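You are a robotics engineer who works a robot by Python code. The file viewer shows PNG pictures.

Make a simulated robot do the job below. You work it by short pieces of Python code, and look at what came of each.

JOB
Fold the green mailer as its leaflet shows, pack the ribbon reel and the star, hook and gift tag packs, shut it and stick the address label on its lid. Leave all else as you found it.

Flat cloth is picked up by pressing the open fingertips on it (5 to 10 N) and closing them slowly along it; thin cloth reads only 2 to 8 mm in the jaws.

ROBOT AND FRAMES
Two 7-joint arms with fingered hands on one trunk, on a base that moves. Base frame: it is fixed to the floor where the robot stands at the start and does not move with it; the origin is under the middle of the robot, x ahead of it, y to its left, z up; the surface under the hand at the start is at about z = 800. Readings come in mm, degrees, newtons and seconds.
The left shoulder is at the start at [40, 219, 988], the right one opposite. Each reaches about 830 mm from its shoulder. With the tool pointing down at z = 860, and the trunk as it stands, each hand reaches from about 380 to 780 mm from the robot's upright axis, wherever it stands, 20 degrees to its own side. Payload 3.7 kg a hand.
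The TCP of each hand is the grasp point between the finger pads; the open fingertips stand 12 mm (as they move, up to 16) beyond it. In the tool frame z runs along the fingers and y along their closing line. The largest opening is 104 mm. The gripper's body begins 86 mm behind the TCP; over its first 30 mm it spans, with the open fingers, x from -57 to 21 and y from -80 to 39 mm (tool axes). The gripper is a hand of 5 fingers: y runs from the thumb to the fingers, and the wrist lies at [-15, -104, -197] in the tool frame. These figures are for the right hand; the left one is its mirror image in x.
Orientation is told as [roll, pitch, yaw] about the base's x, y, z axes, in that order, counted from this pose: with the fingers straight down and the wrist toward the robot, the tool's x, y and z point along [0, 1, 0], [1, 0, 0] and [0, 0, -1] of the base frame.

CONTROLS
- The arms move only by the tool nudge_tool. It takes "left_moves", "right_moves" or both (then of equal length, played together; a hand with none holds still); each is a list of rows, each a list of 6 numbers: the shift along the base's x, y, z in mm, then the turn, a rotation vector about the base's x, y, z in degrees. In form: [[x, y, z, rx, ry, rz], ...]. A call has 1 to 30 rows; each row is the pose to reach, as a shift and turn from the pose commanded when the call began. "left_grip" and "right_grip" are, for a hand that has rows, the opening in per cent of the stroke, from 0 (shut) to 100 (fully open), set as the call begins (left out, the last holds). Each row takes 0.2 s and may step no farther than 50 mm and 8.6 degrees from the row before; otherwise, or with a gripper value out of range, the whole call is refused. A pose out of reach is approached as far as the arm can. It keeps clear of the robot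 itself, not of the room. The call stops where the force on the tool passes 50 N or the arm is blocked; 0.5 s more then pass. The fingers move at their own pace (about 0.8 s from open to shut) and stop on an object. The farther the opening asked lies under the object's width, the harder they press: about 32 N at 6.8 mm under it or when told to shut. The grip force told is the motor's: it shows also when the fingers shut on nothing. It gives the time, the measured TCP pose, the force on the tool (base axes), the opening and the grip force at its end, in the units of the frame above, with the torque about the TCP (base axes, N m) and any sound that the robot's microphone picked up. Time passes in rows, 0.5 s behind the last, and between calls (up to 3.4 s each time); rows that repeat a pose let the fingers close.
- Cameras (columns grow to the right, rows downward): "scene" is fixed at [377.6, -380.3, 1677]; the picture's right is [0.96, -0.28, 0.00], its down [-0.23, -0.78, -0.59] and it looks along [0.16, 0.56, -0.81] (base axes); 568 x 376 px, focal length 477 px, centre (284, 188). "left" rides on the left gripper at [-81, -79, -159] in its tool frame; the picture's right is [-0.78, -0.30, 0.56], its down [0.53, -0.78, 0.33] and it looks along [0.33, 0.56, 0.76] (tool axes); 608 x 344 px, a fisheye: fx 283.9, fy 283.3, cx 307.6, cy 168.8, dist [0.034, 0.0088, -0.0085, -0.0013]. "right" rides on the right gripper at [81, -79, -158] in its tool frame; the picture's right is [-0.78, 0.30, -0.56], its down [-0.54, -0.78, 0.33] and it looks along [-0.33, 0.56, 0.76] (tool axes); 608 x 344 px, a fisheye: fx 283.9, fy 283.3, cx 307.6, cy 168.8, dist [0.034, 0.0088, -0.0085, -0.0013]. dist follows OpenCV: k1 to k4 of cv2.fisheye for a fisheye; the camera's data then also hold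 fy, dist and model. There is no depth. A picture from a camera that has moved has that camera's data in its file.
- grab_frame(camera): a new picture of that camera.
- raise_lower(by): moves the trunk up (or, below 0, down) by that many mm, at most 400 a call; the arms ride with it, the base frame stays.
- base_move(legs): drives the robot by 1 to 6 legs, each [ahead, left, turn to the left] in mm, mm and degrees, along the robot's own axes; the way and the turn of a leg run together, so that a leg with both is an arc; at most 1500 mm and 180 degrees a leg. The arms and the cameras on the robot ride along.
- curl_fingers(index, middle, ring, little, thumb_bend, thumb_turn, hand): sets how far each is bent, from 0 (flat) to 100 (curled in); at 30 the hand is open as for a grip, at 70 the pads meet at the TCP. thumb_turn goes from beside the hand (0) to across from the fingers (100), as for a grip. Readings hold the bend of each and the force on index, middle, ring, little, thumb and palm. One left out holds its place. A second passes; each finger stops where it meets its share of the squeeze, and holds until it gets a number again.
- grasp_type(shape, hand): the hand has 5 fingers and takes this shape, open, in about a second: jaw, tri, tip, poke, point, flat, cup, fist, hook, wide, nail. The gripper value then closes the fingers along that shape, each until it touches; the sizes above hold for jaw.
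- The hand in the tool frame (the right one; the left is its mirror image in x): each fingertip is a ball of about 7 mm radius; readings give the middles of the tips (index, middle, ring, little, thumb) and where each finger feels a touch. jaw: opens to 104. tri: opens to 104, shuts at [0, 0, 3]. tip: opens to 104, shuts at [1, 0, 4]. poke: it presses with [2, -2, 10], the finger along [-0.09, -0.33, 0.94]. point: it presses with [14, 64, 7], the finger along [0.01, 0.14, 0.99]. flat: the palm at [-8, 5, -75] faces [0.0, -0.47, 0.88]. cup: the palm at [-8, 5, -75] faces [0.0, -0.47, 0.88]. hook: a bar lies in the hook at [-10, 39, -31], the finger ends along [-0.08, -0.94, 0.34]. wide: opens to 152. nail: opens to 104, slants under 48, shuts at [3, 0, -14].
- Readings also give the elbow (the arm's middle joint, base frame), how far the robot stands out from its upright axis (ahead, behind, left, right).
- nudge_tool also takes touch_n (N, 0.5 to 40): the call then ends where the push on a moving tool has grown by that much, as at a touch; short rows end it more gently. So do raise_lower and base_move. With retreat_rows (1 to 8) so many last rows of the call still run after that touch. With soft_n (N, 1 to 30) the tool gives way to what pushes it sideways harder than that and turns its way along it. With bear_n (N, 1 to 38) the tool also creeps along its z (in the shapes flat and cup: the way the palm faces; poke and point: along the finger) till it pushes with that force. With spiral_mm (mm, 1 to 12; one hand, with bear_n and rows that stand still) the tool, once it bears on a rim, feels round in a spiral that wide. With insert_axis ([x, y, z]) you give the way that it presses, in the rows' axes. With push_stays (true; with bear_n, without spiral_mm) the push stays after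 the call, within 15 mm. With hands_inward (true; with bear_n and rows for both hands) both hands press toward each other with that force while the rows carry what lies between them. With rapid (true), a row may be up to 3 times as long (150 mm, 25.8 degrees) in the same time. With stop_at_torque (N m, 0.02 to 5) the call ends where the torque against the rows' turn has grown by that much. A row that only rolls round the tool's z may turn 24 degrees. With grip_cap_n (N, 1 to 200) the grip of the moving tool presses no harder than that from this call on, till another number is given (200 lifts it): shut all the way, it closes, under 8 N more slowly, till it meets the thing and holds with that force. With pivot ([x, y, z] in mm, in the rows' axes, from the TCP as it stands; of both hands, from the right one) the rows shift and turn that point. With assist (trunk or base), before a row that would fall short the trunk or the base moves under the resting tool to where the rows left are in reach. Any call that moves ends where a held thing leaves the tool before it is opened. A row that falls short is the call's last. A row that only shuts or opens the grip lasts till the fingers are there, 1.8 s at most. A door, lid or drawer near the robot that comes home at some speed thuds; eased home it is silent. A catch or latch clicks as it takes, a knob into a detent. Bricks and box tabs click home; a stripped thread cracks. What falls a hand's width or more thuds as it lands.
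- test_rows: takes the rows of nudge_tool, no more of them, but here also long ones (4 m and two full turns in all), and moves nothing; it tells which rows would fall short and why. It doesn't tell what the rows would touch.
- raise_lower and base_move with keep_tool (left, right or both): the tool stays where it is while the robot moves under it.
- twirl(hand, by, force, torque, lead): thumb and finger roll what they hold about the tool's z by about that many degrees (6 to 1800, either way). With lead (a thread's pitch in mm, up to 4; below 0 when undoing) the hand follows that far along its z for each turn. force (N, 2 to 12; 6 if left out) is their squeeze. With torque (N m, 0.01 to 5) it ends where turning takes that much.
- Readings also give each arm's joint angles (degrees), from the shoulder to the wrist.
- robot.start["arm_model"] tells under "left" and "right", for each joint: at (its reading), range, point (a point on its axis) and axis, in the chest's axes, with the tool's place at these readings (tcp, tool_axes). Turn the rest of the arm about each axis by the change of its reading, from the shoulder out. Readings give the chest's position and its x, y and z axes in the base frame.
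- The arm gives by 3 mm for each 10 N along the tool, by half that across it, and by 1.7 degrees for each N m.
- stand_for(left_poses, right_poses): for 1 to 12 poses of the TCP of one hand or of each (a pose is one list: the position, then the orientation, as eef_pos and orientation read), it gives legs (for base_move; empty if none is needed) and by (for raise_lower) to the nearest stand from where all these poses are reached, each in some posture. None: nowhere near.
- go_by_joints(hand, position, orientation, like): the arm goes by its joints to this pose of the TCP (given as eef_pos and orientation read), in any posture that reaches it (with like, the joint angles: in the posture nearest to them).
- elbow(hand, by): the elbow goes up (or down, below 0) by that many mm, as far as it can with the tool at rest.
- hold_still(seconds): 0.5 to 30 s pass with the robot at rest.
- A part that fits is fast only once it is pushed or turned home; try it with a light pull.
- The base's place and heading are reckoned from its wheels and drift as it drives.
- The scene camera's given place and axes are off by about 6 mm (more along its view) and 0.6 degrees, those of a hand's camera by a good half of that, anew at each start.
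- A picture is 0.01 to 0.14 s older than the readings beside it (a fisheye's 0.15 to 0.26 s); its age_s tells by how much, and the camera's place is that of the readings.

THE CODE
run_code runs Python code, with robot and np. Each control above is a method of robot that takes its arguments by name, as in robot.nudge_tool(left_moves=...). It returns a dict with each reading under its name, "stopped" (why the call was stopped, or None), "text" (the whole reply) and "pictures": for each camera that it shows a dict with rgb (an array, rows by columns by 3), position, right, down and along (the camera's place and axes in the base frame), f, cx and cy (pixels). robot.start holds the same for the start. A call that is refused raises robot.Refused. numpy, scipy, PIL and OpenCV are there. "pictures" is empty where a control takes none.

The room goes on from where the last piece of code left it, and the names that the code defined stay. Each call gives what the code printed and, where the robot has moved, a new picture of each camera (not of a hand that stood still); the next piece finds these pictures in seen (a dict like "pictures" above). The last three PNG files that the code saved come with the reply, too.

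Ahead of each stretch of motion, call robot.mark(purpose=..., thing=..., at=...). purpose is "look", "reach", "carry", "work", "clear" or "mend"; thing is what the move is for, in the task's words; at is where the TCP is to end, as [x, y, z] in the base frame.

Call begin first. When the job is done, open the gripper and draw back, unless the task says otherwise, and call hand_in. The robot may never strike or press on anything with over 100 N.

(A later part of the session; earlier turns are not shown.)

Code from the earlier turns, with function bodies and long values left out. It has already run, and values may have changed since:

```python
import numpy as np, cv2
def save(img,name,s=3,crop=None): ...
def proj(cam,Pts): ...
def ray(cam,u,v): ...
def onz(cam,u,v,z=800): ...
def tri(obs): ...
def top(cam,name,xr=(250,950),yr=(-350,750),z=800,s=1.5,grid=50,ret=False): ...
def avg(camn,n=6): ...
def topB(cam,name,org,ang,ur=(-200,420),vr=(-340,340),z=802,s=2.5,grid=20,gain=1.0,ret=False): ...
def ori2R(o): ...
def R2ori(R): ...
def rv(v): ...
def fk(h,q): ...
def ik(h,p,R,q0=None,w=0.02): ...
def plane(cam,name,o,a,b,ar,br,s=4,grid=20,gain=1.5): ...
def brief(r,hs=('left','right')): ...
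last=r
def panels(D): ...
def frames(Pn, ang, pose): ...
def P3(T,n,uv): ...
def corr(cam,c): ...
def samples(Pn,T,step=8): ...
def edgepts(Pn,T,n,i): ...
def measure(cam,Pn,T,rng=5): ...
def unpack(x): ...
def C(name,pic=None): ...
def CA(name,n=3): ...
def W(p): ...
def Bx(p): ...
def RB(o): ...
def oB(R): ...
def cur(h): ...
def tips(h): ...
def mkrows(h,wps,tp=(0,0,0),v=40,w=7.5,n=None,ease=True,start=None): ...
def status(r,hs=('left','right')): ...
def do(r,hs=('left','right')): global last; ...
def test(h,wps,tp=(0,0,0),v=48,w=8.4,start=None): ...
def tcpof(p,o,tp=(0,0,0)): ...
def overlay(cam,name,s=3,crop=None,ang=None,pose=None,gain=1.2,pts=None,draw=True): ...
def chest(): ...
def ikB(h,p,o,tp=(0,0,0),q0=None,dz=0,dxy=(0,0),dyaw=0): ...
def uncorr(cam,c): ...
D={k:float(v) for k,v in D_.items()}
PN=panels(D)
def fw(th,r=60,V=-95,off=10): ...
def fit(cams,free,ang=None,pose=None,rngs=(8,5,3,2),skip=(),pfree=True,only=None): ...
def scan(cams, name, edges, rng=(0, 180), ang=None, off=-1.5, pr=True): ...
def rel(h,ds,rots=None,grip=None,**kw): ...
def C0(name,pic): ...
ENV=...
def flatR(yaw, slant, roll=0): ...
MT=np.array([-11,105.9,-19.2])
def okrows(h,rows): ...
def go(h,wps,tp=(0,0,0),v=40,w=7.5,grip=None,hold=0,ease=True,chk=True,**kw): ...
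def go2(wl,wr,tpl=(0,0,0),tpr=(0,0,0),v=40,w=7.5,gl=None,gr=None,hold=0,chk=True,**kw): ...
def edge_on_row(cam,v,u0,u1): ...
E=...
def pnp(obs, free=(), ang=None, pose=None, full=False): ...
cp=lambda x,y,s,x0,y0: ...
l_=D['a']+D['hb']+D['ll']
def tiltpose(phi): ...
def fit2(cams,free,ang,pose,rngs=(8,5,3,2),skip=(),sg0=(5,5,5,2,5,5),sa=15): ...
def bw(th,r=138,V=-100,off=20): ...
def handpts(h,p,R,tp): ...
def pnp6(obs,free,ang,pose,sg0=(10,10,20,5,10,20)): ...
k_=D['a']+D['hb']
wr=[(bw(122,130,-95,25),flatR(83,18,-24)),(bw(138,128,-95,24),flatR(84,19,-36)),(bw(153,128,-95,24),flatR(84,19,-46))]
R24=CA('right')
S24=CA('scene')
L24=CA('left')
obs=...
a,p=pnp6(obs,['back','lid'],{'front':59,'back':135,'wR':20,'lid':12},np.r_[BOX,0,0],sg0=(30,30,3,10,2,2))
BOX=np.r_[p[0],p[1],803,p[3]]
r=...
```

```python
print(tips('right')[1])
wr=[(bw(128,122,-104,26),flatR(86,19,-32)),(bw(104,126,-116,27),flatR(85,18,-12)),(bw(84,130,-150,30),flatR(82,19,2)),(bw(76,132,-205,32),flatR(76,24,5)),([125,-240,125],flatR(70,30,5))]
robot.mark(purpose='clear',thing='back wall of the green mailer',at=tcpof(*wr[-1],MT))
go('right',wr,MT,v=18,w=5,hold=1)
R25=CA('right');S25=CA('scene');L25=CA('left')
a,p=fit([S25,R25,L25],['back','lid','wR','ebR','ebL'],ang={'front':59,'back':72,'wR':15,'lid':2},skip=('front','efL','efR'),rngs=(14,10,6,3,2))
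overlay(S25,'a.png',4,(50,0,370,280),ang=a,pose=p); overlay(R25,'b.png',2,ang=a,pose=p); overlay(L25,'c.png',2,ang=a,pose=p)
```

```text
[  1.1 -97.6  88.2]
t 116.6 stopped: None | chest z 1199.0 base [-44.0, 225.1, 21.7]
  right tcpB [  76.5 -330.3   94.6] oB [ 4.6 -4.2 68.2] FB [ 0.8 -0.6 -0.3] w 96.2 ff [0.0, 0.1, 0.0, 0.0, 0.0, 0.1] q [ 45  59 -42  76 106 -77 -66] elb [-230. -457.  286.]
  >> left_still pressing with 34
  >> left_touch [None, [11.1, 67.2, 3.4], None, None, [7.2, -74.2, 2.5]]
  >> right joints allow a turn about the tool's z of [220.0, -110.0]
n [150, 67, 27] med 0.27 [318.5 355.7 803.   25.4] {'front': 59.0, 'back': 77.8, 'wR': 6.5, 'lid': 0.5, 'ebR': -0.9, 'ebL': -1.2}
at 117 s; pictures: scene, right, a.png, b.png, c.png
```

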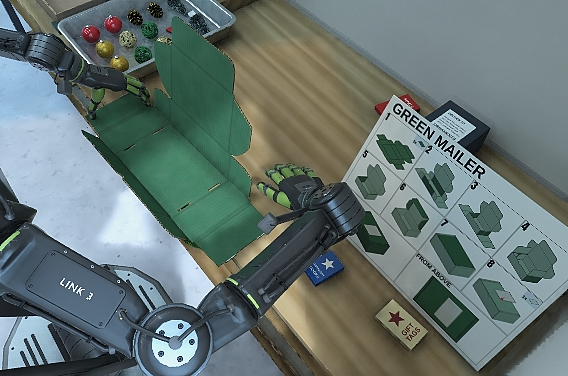

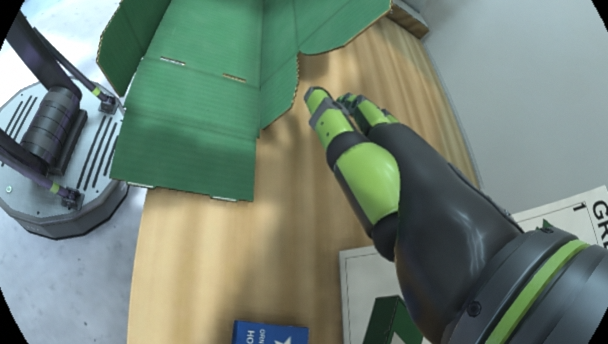

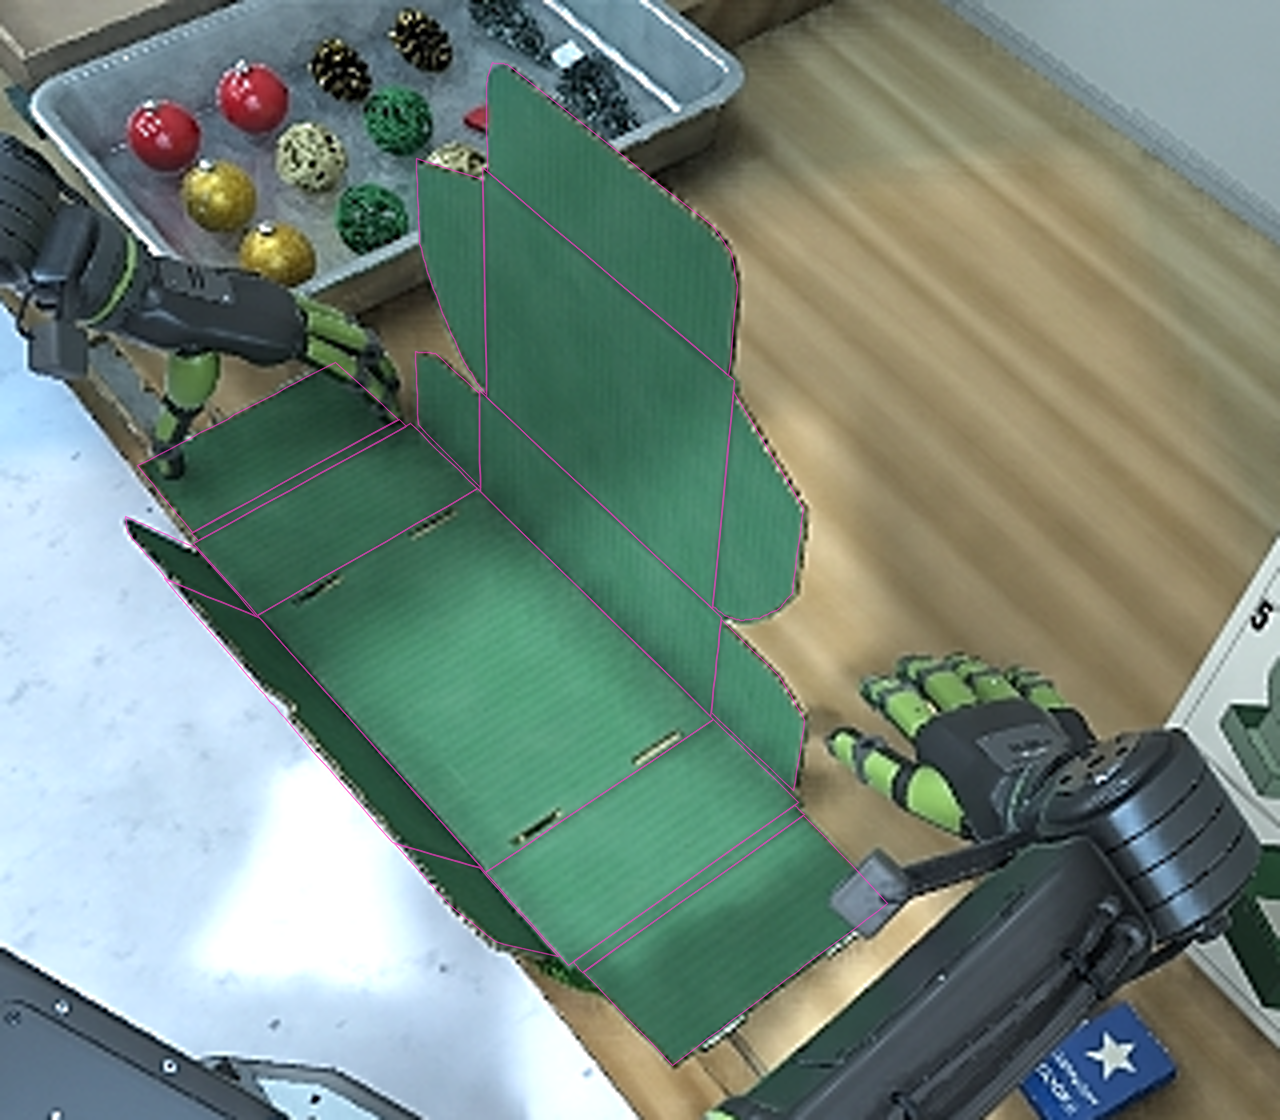

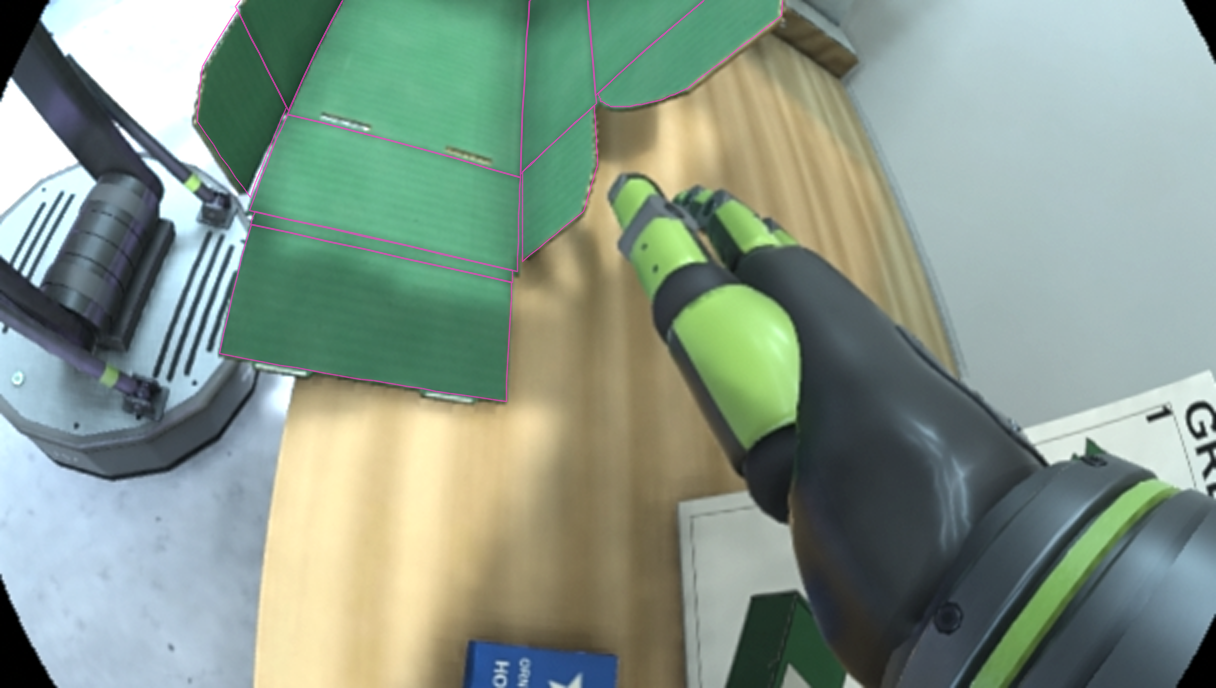

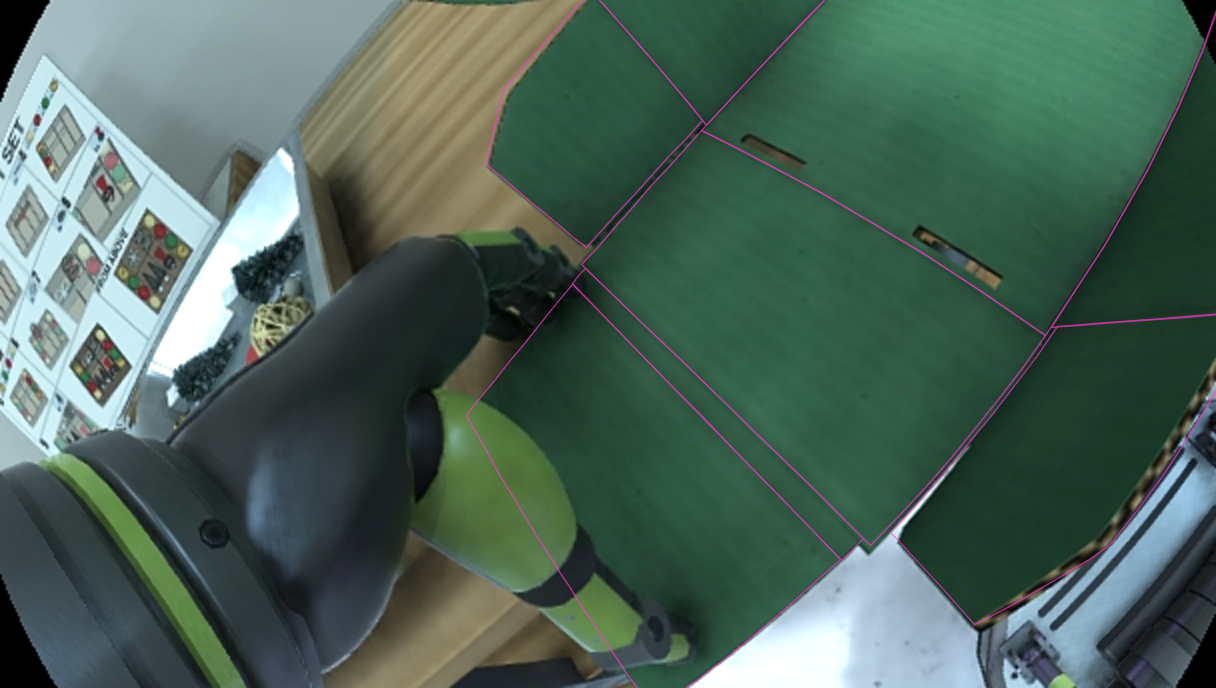

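```python
BOX=p.copy(); ANG=a; print('edge',Bx(E)[[0,3,5,10]],'tray',Bx(ENV['tray']),'leaf',Bx(ENV['leaf']),'hook',Bx(ENV['hook']),'chest',Bx(chest()[0]))
PS=[([-125,-50,45],[0,-20,30]),([-140,-165,38],[0,0,0]),([-90,-300,-55],[0,-45,70]),([110,-175,45],[0,-40,90]),([0,-110,95],[0,-45,90]),([0,-100,50],[0,0,90])]
for dx,dy,dz in ((0,0,0),(-80,20,0),(-120,20,0),(-120,20,-80)):
    print(dx,dy,dz)
    for P_,o in PS:
        print('  R',P_,ikB('right',P_,o,q0=[40,45,-55,100,70,-65,-10],dxy=(dx,dy),dz=dz))
    for P_,o in PS[1:]:
        print('  L',P_,ikB('left',[P_[0],-P_[1],P_[2]],[0,o[1],-o[2]],q0=[40,45,-55,100,70,-65,-10],dxy=(dx,dy),dz=dz))
```

```text
edge [[ -26.7 -140.9   -3. ]
 [ -20.1   -2.9   -3. ]
 [ -16.9   63.    -3. ]
 [ -36.  -305.5   -3. ]] tray [[ 13.6 282.6  55. ]
 [421.5 272.2  55. ]] leaf [[ 175.1 -332.7   -0. ]
 [ 326.  -338.6  257. ]
 [ 147.5 -750.2   -0. ]] hook [  85.8 -422.5   -0. ] chest [-382.5   35.   396. ]
0 0 0
  R [-125, -50, 45] q [-31  26 -28 144   0 -48   6] err 0.5 elbow [-499. -308.  137.] wrist [-261. -146.  194.]
  R [-140, -165, 38] q [ 32  62 -83 144   4 -79  83] err 30.1 elbow [-287. -464.  256.] wrist [-216. -182.  218.]
  R [-90, -300, -55] q [  -6   35    9   63  118  -94 -113] err 0.0 elbow [-377. -371.  137.] wrist [-149. -506.   11.]
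  R [110, -175, 45] q [  43   25  -23   41  110  -96 -101] err 0.0 elbow [-156. -328.  195.] wrist [ 125. -382.  129.]
  R [0, -110, 95] q [ 16  33 -16  90 116 -82 -82] err 0.0 elbow [-275. -360.  142.] wrist [  15. -323.  161.]
  R [0, -100, 50] q [ 42  43 -55 105  84 -71 -47] err 0.0 elbow [-200. -402.  223.] wrist [  15. -204.  247.]
  L [-140, -165, 38] q [  -8   32  -53  144  -23 -100   58] err 28.2 elbow [-345.  405.  121.] wrist [-234.  151.  216.]
  L [-90, -300, -55] q [ -20   26   19   78  115  -88 -110] err 0.0 elbow [-398.  402.  127.] wrist [-149.  506.   11.]
  L [110, -175, 45] q [ 30  30 -19  61 112 -85 -93] err 0.0 elbow [-166.  392.  166.] wrist [125. 382. 129.]
  L [0, -110, 95] q [  8  33 -14  99 113 -71 -78] err 0.0 elbow [-263.  414.  134.] wrist [ 15. 323. 161.]
  L [0, -100, 50] q [ 41  43 -57 111  77 -66 -34] err 0.0 elbow [-151.  445.  223.] wrist [ 15. 204. 247.]
-80 20 0
  R [-125, -50, 45] q [-11  32 -29 136  11 -52  13] err 0.0 elbow [-483. -324.  123.] wrist [-261. -146.  195.]
  R [-140, -165, 38] q [  1  48 -33 139  13 -81  50] err 0.0 elbow [-432. -398.  177.] wrist [-244. -180.  235.]
  R [-90, -300, -55] q [  16   36   -4   39  118  -97 -118] err 0.0 elbow [-358. -359.  155.] wrist [-149. -506.   11.]
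  R [110, -175, 45] q [  62   18  -24    8  101  -95 -116] err 29.3 elbow [-167. -273.  268.] wrist [  84. -370.  150.]
  R [0, -110, 95] q [ 32  28 -20  66 115 -89 -88] err 0.0 elbow [-278. -318.  166.] wrist [  15. -323.  161.]
  R [0, -100, 50] q [ 48  35 -52  85  87 -76 -59] err 0.0 elbow [-240. -348.  226.] wrist [  15. -204.  247.]
  L [-140, -165, 38] q [  7  33 -48 140  -4 -97  58] err 0.0 elbow [-355.  430.  129.] wrist [-244.  180.  235.]
  L [-90, -300, -55] q [  -6   29    9   70  116  -82 -108] err 0.0 elbow [-409.  427.  122.] wrist [-149.  506.   11.]
  L [110, -175, 45] q [  55   17  -23   17  106  -92 -110] err 0.2 elbow [-144.  339.  238.] wrist [125. 382. 129.]
  L [0, -110, 95] q [ 24  27 -20  81 112 -74 -81] err 0.0 elbow [-268.  398.  144.] wrist [ 15. 323. 161.]
  L [0, -100, 50] q [ 48  33 -56  91  80 -70 -44] err 0.0 elbow [-189.  414.  221.] wrist [ 15. 204. 247.]
-120 20 0
  R [-125, -50, 45] q [ -2  33 -31 130  15 -52  15] err 0.0 elbow [-478. -329.  122.] wrist [-261. -146.  195.]
  R [-140, -165, 38] q [ 10  47 -36 132  17 -80  49] err 0.0 elbow [-437. -393.  176.] wrist [-244. -180.  235.]
  R [-90, -300, -55] q [  32   33  -11   18  115 -100 -125] err 0.2 elbow [-329. -348.  181.] wrist [-149. -505.   11.]
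  R [110, -175, 45] q [  63   17  -23    8  100  -89 -115] err 50.3 elbow [-202. -268.  274.] wrist [  53. -360.  163.]
  R [0, -110, 95] q [ 42  23 -21  51 113 -93 -92] err 0.0 elbow [-276. -298.  188.] wrist [  15. -323.  161.]
  R [0, -100, 50] q [ 52  29 -51  72  87 -79 -65] err 0.0 elbow [-254. -322.  232.] wrist [  15. -204.  247.]
  L [-140, -165, 38] q [ 13  33 -46 134   2 -95  58] err 0.0 elbow [-366.  427.  135.] wrist [-244.  180.  235.]
  L [-90, -300, -55] q [   2   30    4   62  116  -82 -109] err 0.0 elbow [-408.  428.  125.] wrist [-149.  506.   11.]
  L [110, -175, 45] q [  61   15  -24    8  104  -88 -114] err 20.5 elbow [-167.  325.  265.] wrist [ 95. 376. 143.]
  L [0, -110, 95] q [ 31  23 -21  69 111 -78 -84] err 0.0 elbow [-273.  379.  158.] wrist [ 15. 323. 161.]
  L [0, -100, 50] q [ 51  28 -54  80  82 -72 -50] err 0.0 elbow [-211.  390.  227.] wrist [ 15. 204. 247.]
-120 20 -80
  R [-125, -50, 45] q [ 12  38 -35 140  20 -66  25] err 0.0 elbow [-420. -356.   67.] wrist [-261. -146.  195.]
  R [-140, -165, 38] q [ 24  51 -37 140  30 -92  54] err 0.0 elbow [-392. -411.  131.] wrist [-244. -180.  235.]
  R [-90, -300, -55] q [  17   39   -1   54  119  -94 -102] err 0.0 elbow [-399. -372.   86.] wrist [-149. -506.   11.]
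  R [110, -175, 45] q [  70   17  -24    8  101  -95 -108] err 34.3 elbow [-191. -272.  228.] wrist [  74. -369.  147.]
  R [0, -110, 95] q [ 44  27 -20  63 115 -91 -79] err 0.0 elbow [-276. -316.  121.] wrist [  15. -323.  161.]
  R [0, -100, 50] q [ 59  31 -49  78  90 -85 -57] err 0.0 elbow [-241. -331.  182.] wrist [  15. -204.  247.]
  L [-140, -165, 38] q [  26   33  -45  142   14 -111   60] err 0.0 elbow [-305.  420.   78.] wrist [-244.  180.  235.]
  L [-90, -300, -55] q [ -3  32  12  81 114 -80 -93] err 0.0 elbow [-432.  440.   50.] wrist [-149.  506.   11.]
  L [110, -175, 45] q [  68   16  -23    8  104  -95 -106] err 2.8 elbow [-154.  329.  219.] wrist [121. 381. 130.]
  L [0, -110, 95] q [ 35  27 -20  80 112 -76 -71] err 0.0 elbow [-262.  396.   95.] wrist [ 15. 323. 161.]
  L [0, -100, 50] q [ 58  29 -52  86  85 -79 -43] err 0.0 elbow [-195.  397.  177.] wrist [ 15. 204. 247.]
at 117 s; pictures: none, as the robot has not moved
```

```python
def cmd_start(h):
    p,R=cur(h); F=np.array(last[h+'_ft_force']); z=R[:,2]
    if np.linalg.norm(F)<4: return p,R
    return p-(0.4*(F@z)*z+0.15*(F-(F@z)*z)),R
_mk=mkrows
def mkrows(h,wps,tp=(0,0,0),v=40,w=7.5,n=None,ease=True,start=None):
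    return _mk(h,wps,tp,v,w,n,ease,cmd_start(h) if start is None else start)
def earpt(name,phi,hz=35,r=52,off=11,wall=None):
    a=dict(ANG); a[name]=phi; par='back' if name[1]=='b' else 'front'
    if wall is not None: a[par]=wall
    s=1 if name[2]=='L' else -1; u=(D['a']+hz)*(1 if par=='back' else -1)
    return Bx(P3(frames(PN,a,BOX),name,[u,s*(D['ew']+r),-off])[0])
robot.mark(purpose='reach',thing='base of the green mailer (hold down)',at=tcpof([22,72,11],[0,0,-86]))
do(robot.grasp_type(shape='wide',hand='right'),('right',))
IR=np.array([6,8,4.])
wl=[([2,228,22],[-1,0,-24]),([-4,160,30],[0,0,-55]),([22,72,24],[0,0,-86])]
wr=[([112,-245,70],[0,-35,85]),(earpt('ebR',0,33,56,22),[0,-44,92])]
go2(wl,wr,tpr=IR,v=30,w=7,gr=3); print(tips('right'),last['right_fingertips'])
rel('left',[[0,0,-2]]*4,grip=70)
robot.mark(purpose='work',thing='base of the green mailer (hold down)',at=tcpof([22,72,11],[0,0,-86]))
rel('left',[[0,0,-4]]+[[0,0,-8]]*4,bear_n=24,push_stays=True); print(tips('left'))
R26=CA('right');S26=CA('scene');L26=CA('left')
a,p=fit([S26,R26,L26],['back','lid','wR'],skip=('front','efL','efR'),rngs=(8,6,3,2)); BOX=p.copy(); ANG=a
overlay(R26,'b.png',2)
```

```text
t 117.6 stopped: None | chest z 1199.0 base [-44.1, 225.1, 21.7]
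  right tcpB [  72.7 -330.2   94.7] oB [ 4.5 -4.2 67.8] FB [-0.3 -1.1 -0.5] w 127.7 ff [0.1, 0.0, 0.0, 0.0, 0.0, 0.1] q [ 45  59 -42  76 107 -77 -66] elb [-236. -453.  282.]
  >> left_still pressing with 34
  >> left_touch [None, [12.0, 67.9, 3.9], None, None, [6.2, -74.5, 2.1]]
t 121.5 stopped: None | chest z 1200.3 base [-44.1, 225.1, 21.7]
  left tcpB [19.2 78.4 18.6] oB [ -0.5   1.2 -84.6] FB [-0.1  0.8  0.1] w 123.2 ff [0.0, 0.0, 0.0, 0.1, 0.0, 0.0] q [ 42  38 -62 106  70 -61 -28] elb [-133.  427.  210.]
  right tcpB [ 111.7 -183.5   24.9] oB [  0.1 -44.1  91.8] FB [-1.5 -1.  -0.4] w 4.8 ff [0.2, 0.1, 0.1, 0.1, 0.1, 0.1] q [  58   18  -40    3  119 -106 -124] elb [ -95. -286.  249.]
  >> left joints allow a turn about the tool's z of [170.0, -130.0]
  >> right joints allow a turn about the tool's z of [0.0, 0.0]
[[ 105.5 -174.8   28.7]
 [ 121.5 -173.5   28.2]
 [ 138.6 -174.6   30.9]
 [ 154.4 -182.8   42.5]
 [ 112.  -187.9   16.1]] [[5.9, 9.0, 3.5], [-10.2, 9.2, 4.3], [-27.2, 9.9, 1.2], [-42.7, 11.8, -13.2], [-0.2, -9.3, 3.2]]
t 123.2 stopped: None | chest z 1200.1 base [-44.0, 225.1, 21.7]
  left tcpB [18.8 77.7 17.7] oB [ -0.5   1.2 -84.6] FB [ 0.1  0.  -0.1] w 106.1 ff [0.0, 0.0, 0.0, 0.0, 0.1, 0.1] q [ 42  38 -62 106  70 -61 -28] elb [-134.  427.  213.]
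  >> left_mean force [-0.08, -0.2, -0.01]
  >> right_mean force [0.29, -0.06, -0.29]
  >> left joints allow a turn about the tool's z of [170.0, -130.0]
t 124.7 stopped: None | chest z 1202.3 base [-44.1, 225.2, 21.8]
  left tcpB [19.4 75.5  8.6] oB [  0.5  -1.6 -84.6] FB [-3.5  7.  23.9] w 96.1 ff [0.1, 23.1, 0.0, 0.0, 2.1, 0.1] q [ 40  39 -62 104  71 -58 -31] elb [-143.  429.  206.]
  >> left_mean force [-4.53, 3.47, 22.62]
  >> left_still pressing with 24
  >> left_touch [None, [7.4, 61.0, 10.3], None, None, [0.2, -60.7, 6.2]]
  >> right_mean force [0.55, 0.23, -0.05]
  >> right_touch [[16.2, 25.1, -23.6], None, None, None, None]
  >> left joints allow a turn about the tool's z of [170.0, -130.0]
[[ 18.9  14.8   8.1]
 [ 34.7  17.6   7.3]
 [ 52.5  18.5   9.9]
 [ 67.4  22.4  30.6]
 [ 14.8 135.4   5.9]]
n [108, 82, 56] med 0.25 [318.8 352.6 803.   26.4] {'front': 59.0, 'back': 77.5, 'wR': 5.9, 'lid': -0.2, 'ebR': -0.9, 'ebL': -1.2}
at 125 s; pictures: scene, right, left, b.png
```

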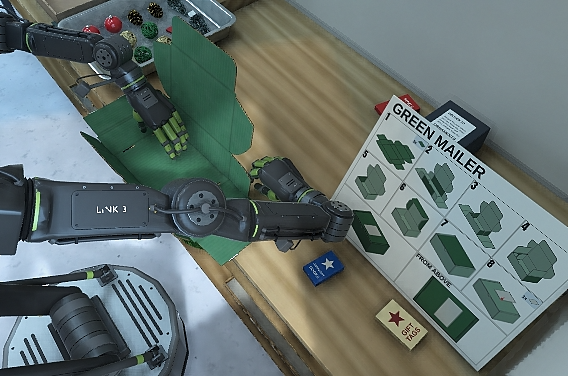

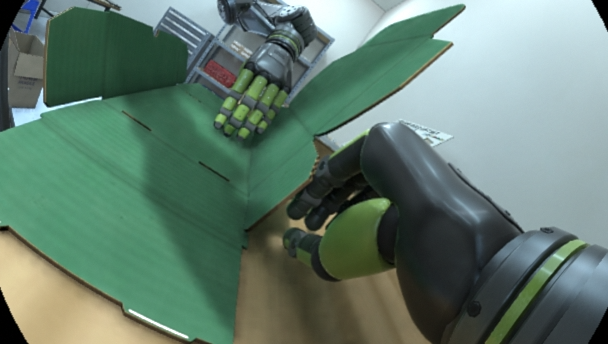

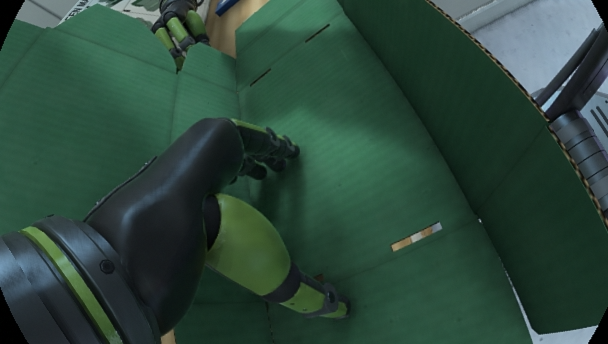

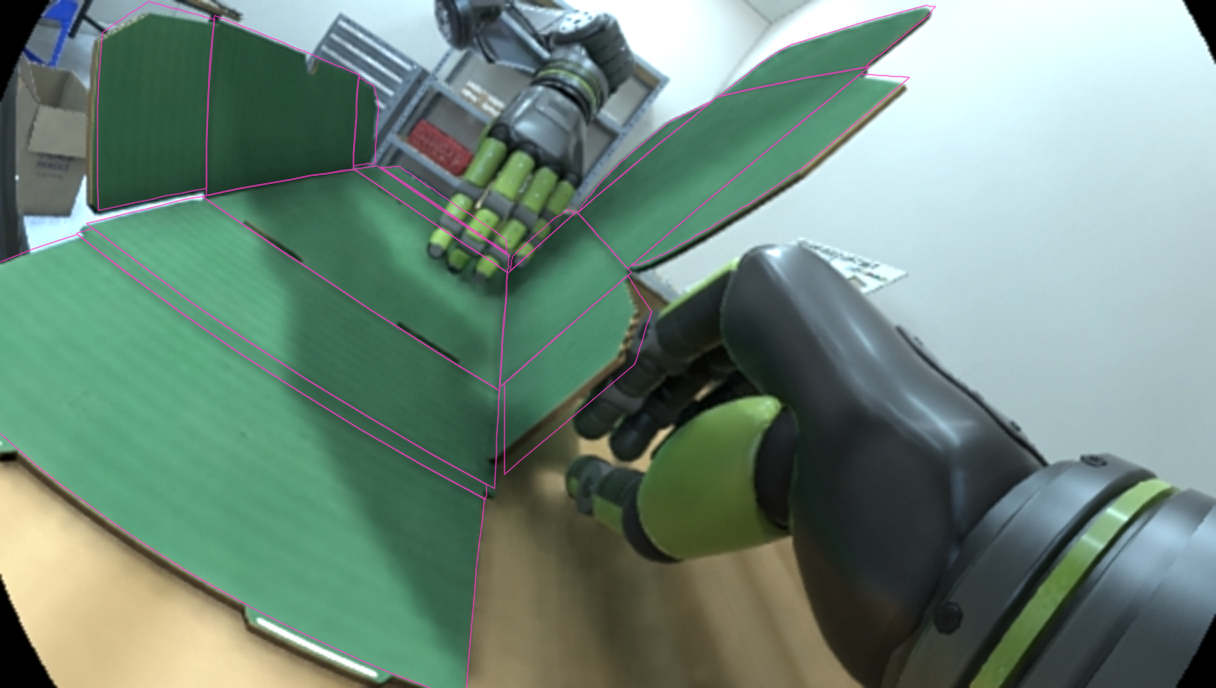

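```python
IR=np.array([5.9,9,3.5])
wr=[(earpt('ebR',ph,33,r_,of),[0,pi,ya]) for ph,r_,of,pi,ya in ((15,56,17,-44,90),(45,55,15,-42,90),(75,54,13,-36,86),(100,54,12,-30,66),(130,55,12,-23,38))]
for w_ in wr: print(w_)
robot.mark(purpose='work',thing='right back ear (fold in)',at=tcpof(*wr[-1],IR))
go('right',wr,IR,v=14,w=6,hold=1); print(tips('right'))
R27=CA('right');S27=CA('scene');L27=CA('left')
A_=dict(ANG); A_['ebR']=130
overlay(R27,'a.png',3,(100,0,500,344),ang=A_); overlay(L27,'b.png',4,(120,0,420,200),ang=A_)
```

```text
(array([  86.8, -176.2,   31.8]), [0, -44, 90])
(array([  57.3, -167.2,   38.3]), [0, -42, 90])
(array([  37.3, -144.2,   42.8]), [0, -36, 86])
(array([  31. , -120.1,   44.2]), [0, -30, 66])
(array([ 36.3, -91.5,  43. ]), [0, -23, 38])
t 129.5 stopped: None | chest z 1198.8 base [-44.1, 225.1, 21.7]
  right tcpB [  35.8 -102.5   41.2] oB [  0.5 -23.2  37.9] FB [0.1 0.2 0.5] w 4.2 ff [0.6, 0.0, 0.1, 0.0, 0.1, 0.0] q [  6  44 -31 119  42 -36  -2] elb [-336. -386.  165.]
  >> left_still pressing with 24
  >> left_touch [None, [7.7, 64.4, 9.9], None, None, [0.3, -61.1, 7.0]]
  >> right_touch [[10.3, 15.4, 6.8], None, None, None, None]
  >> right joints allow a turn about the tool's z of [70.0, -270.0]
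[[  39.7  -91.9   41.6]
 [  51.4 -104.5   41.7]
 [  60.1 -118.    43.8]
 [  66.6 -132.7   57.6]
 [  30.1 -107.1   34.6]]
at 129 s; pictures: scene, right, a.png, b.png
```

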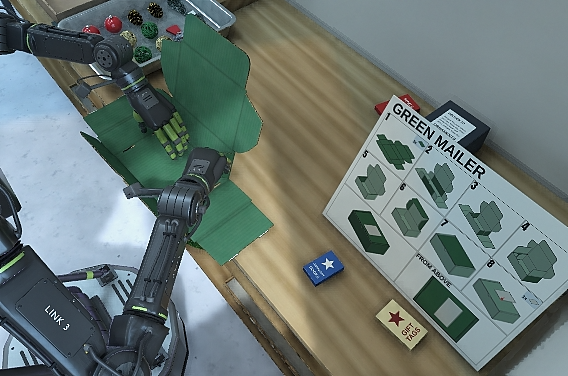

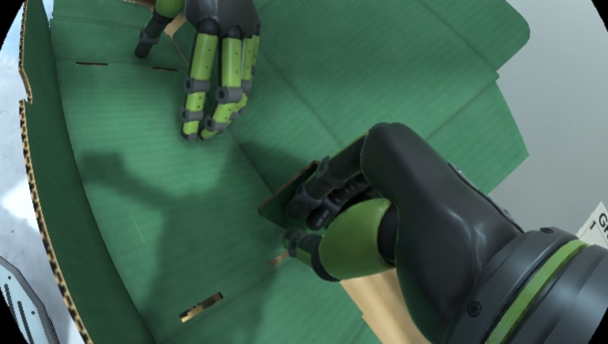

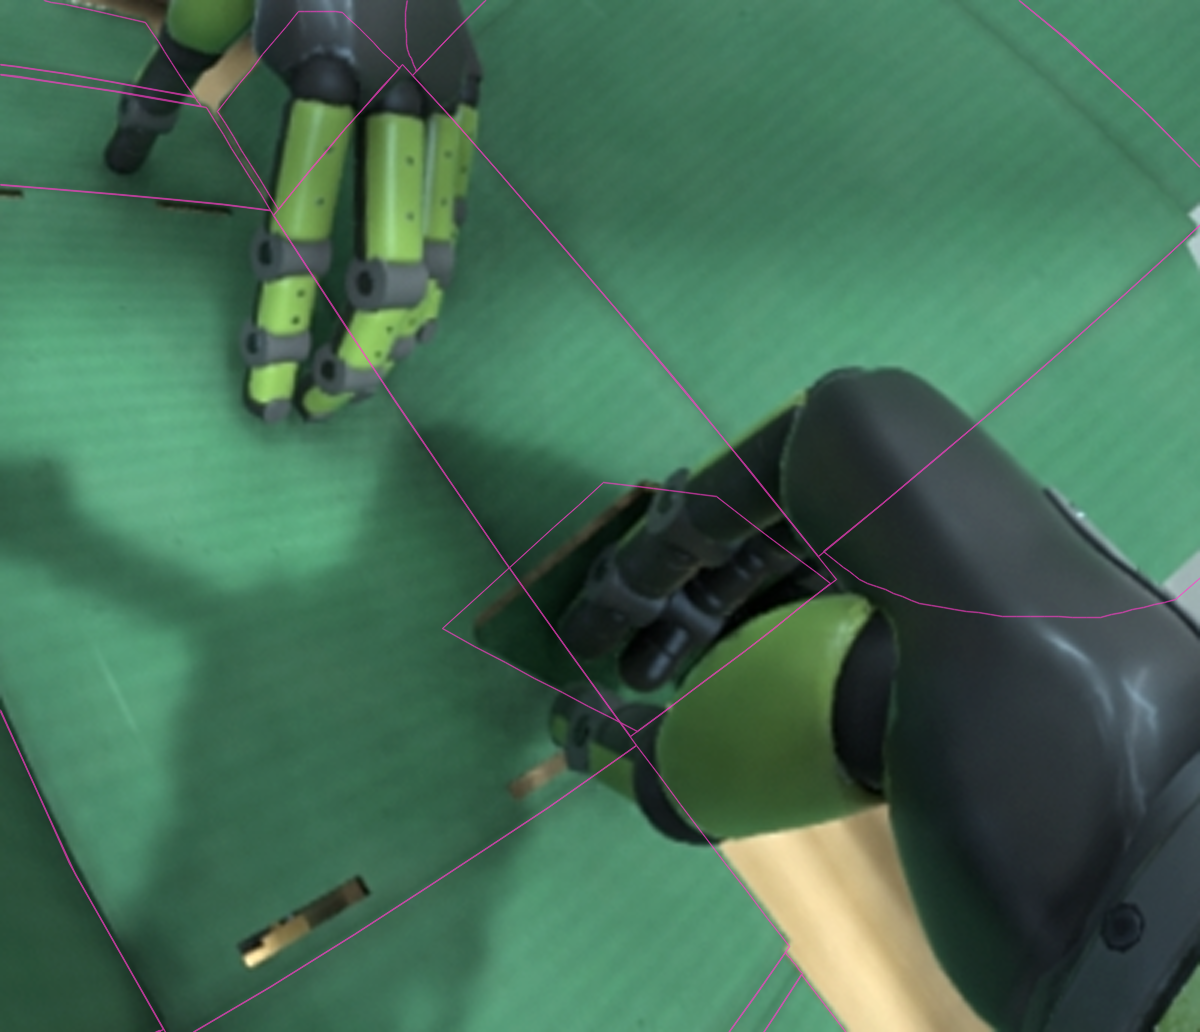

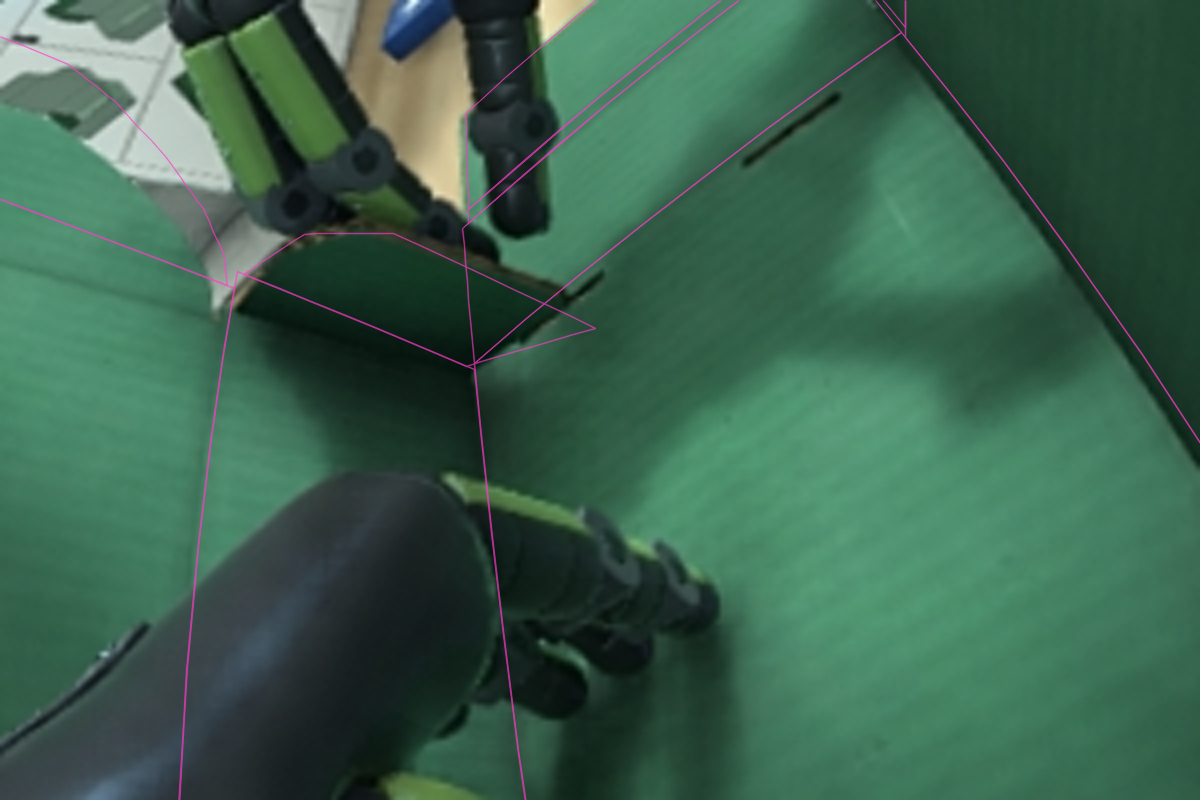

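```python
a,p=pnp([(R27,'ebR',(81,-191),cp(475,632,3,100,0)),(L27,'ebR',(81,-191),cp(570,300,4,120,0)),(R27,'ebR',(k_-18,-191),cp(643,482,3,100,0)),(L27,'back',(k_,-112),cp(220,315,4,120,0))],free=['back','ebR'],ang=A_)
a2,_=fit([R27,S27],['back','lid'],ang=a,skip=('front','efL','efR','ebR','wR'),pfree=False)
```

```text
res [-2.3 -1.   0.9 -1.4  1.5 -0.7  0.4 -0.9] [318.9 352.6 803.   26.6] {'front': 59.0, 'back': 70.3, 'wR': 5.9, 'lid': -0.2, 'ebR': 124.7, 'ebL': -1.2}
n [35, 99] med 0.34 [318.8 352.6 803.   26.4] {'front': 59.0, 'back': 70.3, 'wR': 5.9, 'lid': 0.5, 'ebR': 124.7, 'ebL': -1.2}
at 129 s; pictures: none, as the robot has not moved
```

```python
wr=[(earpt('ebR',142,25,56,11,wall=70),[0,-23,26])]; print(wr)
go('right',wr,IR,v=8,w=5,hold=2)
R28=CA('right'); a2,_=fit([R28],['back'],ang=a,skip=('front','efL','efR','ebR','wR'),pfree=False)
A_=dict(a2); A_['ebR']=141; overlay(R28,'a.png',3,(100,0,500,344),ang=A_)
robot.hold_still(seconds=3)
wr=[(earpt('ebR',110,30,55,13),[0,-26,45]),(earpt('ebR',75,36,55,18),[0,-28,60]),([15,-185,75],[0,-25,60])]
robot.mark(purpose='clear',thing='right back ear',at=tcpof(*wr[-1],IR))
go('right',wr,IR,v=18,w=7)
R29=CA('right');S29=CA('scene');L29=CA('left')
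a2,_=fit([R29,S29],['back'],ang=ANG,skip=('front','efL','efR','ebR','wR'),pfree=False); ANG['back']=a2['back']
EB=lambda s:[((80,s*191),(k_-18,s*191)),((k_-3,s*120),(k_-4,s*166))]
o_=scan([R29,S29,L29],'ebR',EB(-1),(40,120)); A_=dict(ANG); A_['ebR']=o_[0][0]
overlay(R29,'b.png',2,ang=A_); overlay(L29,'c.png',4,(120,0,420,200),ang=A_)
```

```text
[(array([ 45.8, -80.3,  38.2]), [0, -23, 26])]
t 130.8 stopped: None | chest z 1198.8 base [-44.0, 225.1, 21.7]
  right tcpB [ 37.8 -91.   38.6] oB [ -0.  -22.8  25.6] FB [ 0.1 -0.  -0.2] w 5.3 ff [0.6, 0.0, 0.1, 0.0, 0.1, 0.0] q [ -1  30 -26 123  19 -46  10] elb [-358. -328.  118.]
  >> left_mean force [0.23, 0.87, 23.12]
  >> left_still pressing with 24
  >> left_touch [None, [8.2, 64.8, 9.4], None, None, [-0.5, -63.3, 7.2]]
  >> right_mean force [0.03, -0.47, 0.1]
  >> right_touch [[11.2, 16.1, 6.2], None, None, None, None]
  >> right joints allow a turn about the tool's z of [50.0, -280.0]
n [33] med 0.36 [318.8 352.6 803.   26.4] {'front': 59.0, 'back': 64.7, 'wR': 5.9, 'lid': -0.2, 'ebR': 124.7, 'ebL': -1.2}
t 137.3 stopped: None | chest z 1198.8 base [-44.0, 225.1, 21.7]
  right tcpB [  15.  -195.1   74.5] oB [ -0.3 -25.2  60.5] FB [-0.1  0.5 -0.6] w 5.3 ff [0.0, 0.0, 0.0, 0.0, 0.0, 0.1] q [ 16  67 -37 107 120 -37 -69] elb [-326. -465.  268.]
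  >> left_still pressing with 24
  >> left_touch [None, [7.7, 62.5, 10.7], None, None, [-1.3, -62.8, 6.3]]
  >> right joints allow a turn about the tool's z of [20.0, -160.0]
n [79, 87] med 0.25 [318.8 352.6 803.   26.4] {'front': 59.0, 'back': 67.0, 'wR': 5.9, 'lid': -0.2, 'ebR': -0.9, 'ebL': -1.2}
ebR [(78.0, 0.115), (79.5, 0.027), (49.5, 0.012)]
at 138 s; pictures: scene, right, left, a.png, b.png, c.png
```

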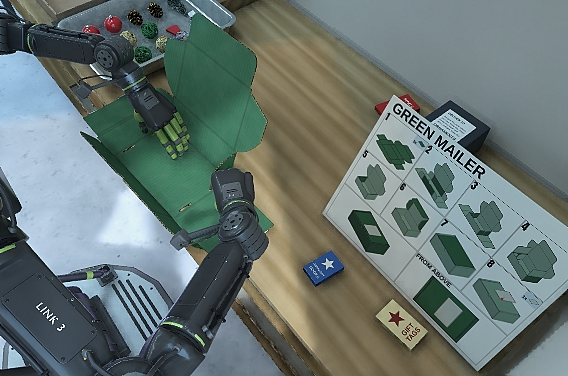

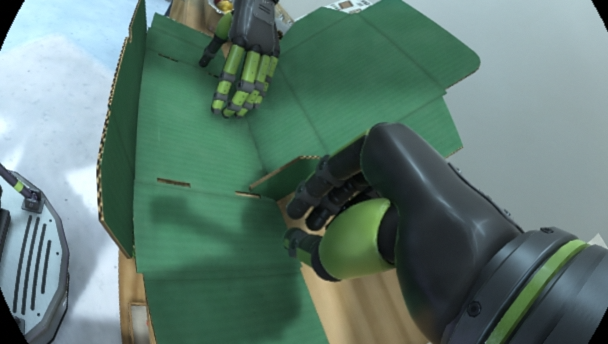

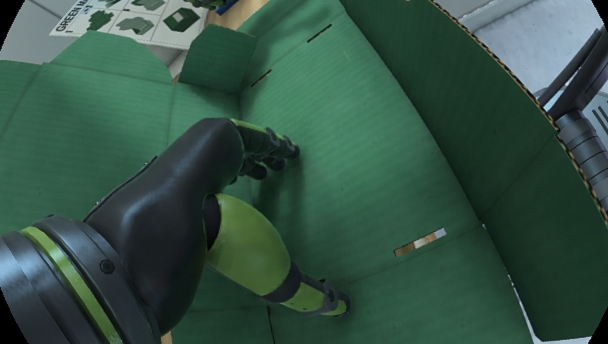

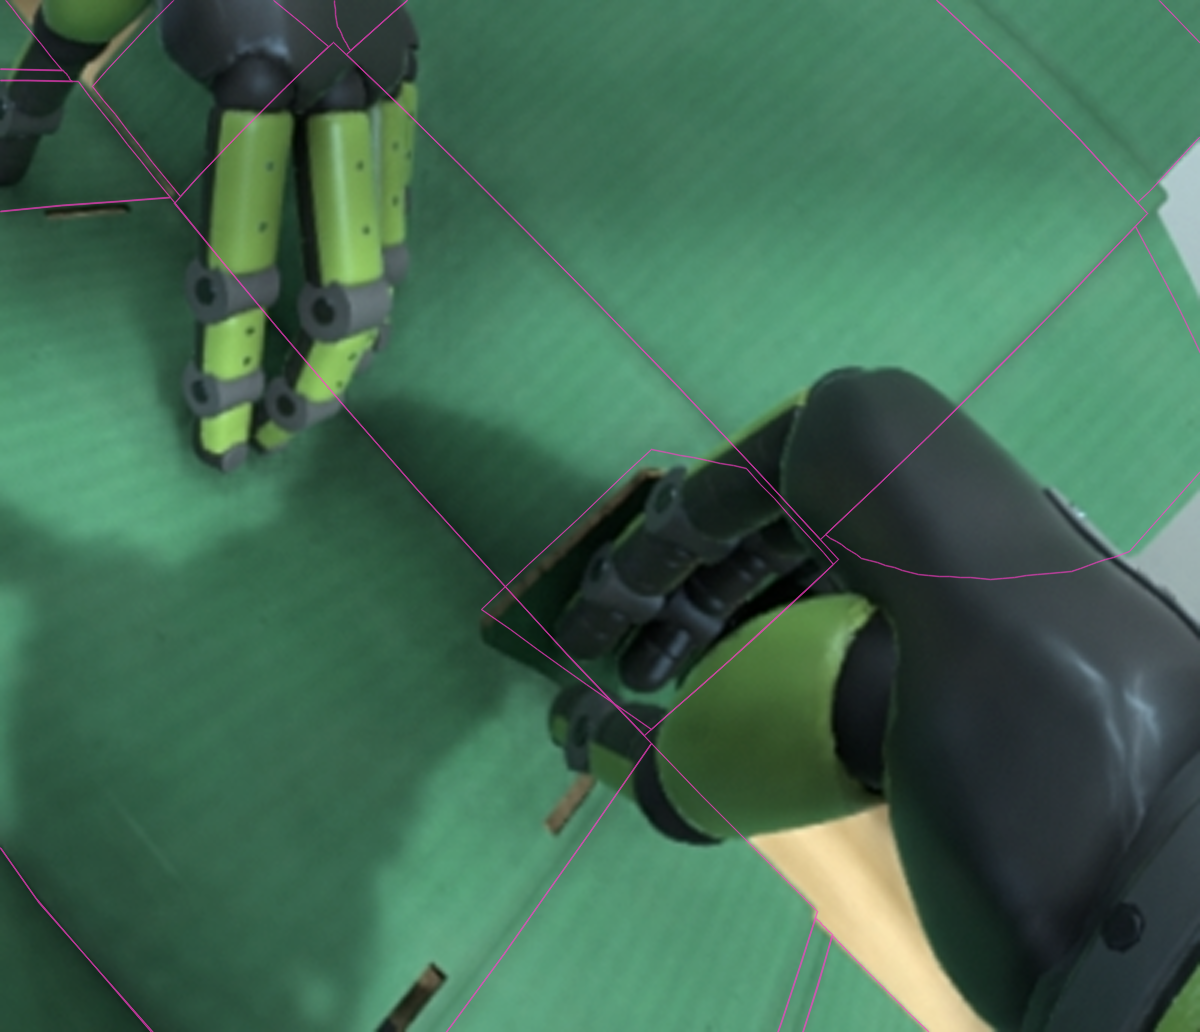

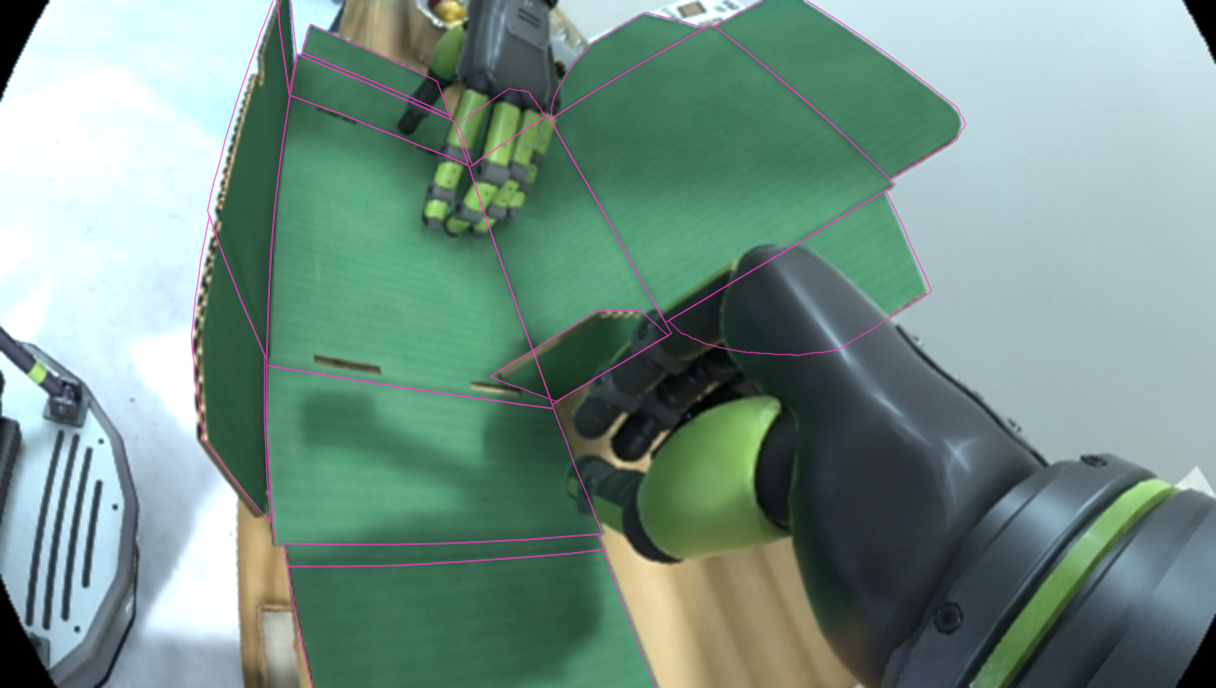

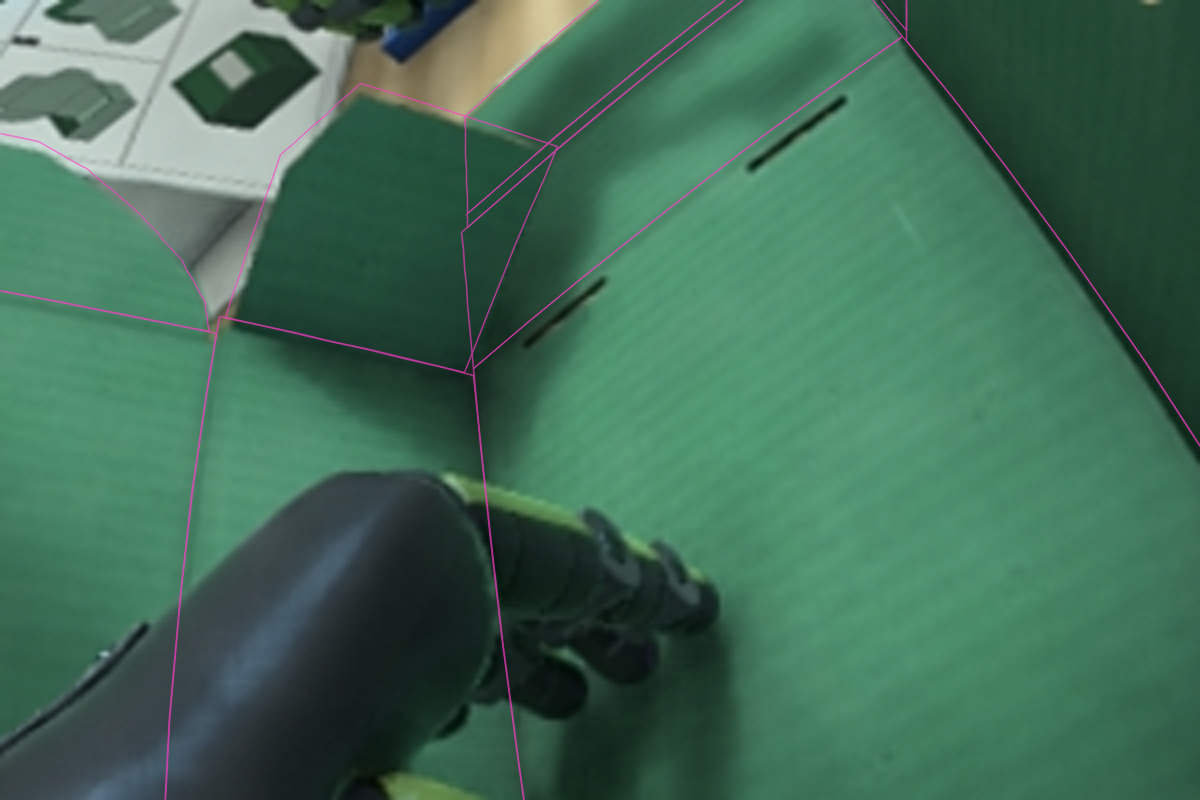

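```python
ANG['ebR']=80; ANG['front']=62
robot.mark(purpose='reach',thing='front wall of the green mailer',at=tcpof([-128,-70,48],[0,-20,35],IR))
do(robot.base_move(legs=[[-70,0,0]],keep_tool='both')); print(tips('left'))
R30=CA('right');S30=CA('scene');L30=CA('left')
a,p=fit([R30,L30],['back'],skip=('front','efL','efR','ebR'),rngs=(10,6,3,2)); a1,p1=fit([S30],['back'],skip=('front','efL','efR','ebR'),rngs=(8,6,3,2))
overlay(R30,'a.png',2,ang=a,pose=p); overlay(L30,'b.png',2,ang=a,pose=p)
```

```text
t 141.0 stopped: None | chest z 1200.8 base [-106.8, 198.4, 21.8]
  left tcpB [25.3 74.7  8.9] oB [  0.6  -1.6 -85.5] FB [-1.2  1.7 23.1] w 98.4 ff [0.1, 20.1, 0.1, 0.1, 3.5, 0.0] q [ 46  31 -60  87  77 -60 -42] elb [-171.  400.  209.]
  right tcpB [  15.3 -195.    74.7] oB [ -0.3 -25.2  60.5] FB [-0.5 -0.4  0.3] w 5.3 ff [0.0, 0.1, 0.0, 0.0, 0.0, 0.0] q [ 29  56 -39  92 115 -47 -67] elb [-341. -431.  238.]
  >> left_still pressing with 24
  >> left_touch [None, [8.6, 62.8, 11.5], None, None, [-0.4, -61.1, 6.7]]
[[ 23.9  13.9   8.4]
 [ 41.9  15.3   8. ]
 [ 57.5  17.1  10.3]
 [ 72.4  20.8  31. ]
 [ 20.5 135.4   5.7]]
n [84, 53] med 0.31 [318.5 354.3 803.   26.7] {'front': 62.0, 'back': 66.9, 'wR': 5.9, 'lid': -0.2, 'ebR': 80.0, 'ebL': -1.2}
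n [96] med 0.15 [318.6 353.  803.   26.6] {'front': 62.0, 'back': 66.8, 'wR': 5.9, 'lid': -0.2, 'ebR': 80.0, 'ebL': -1.2}
at 142 s; pictures: scene, a.png, b.png
```

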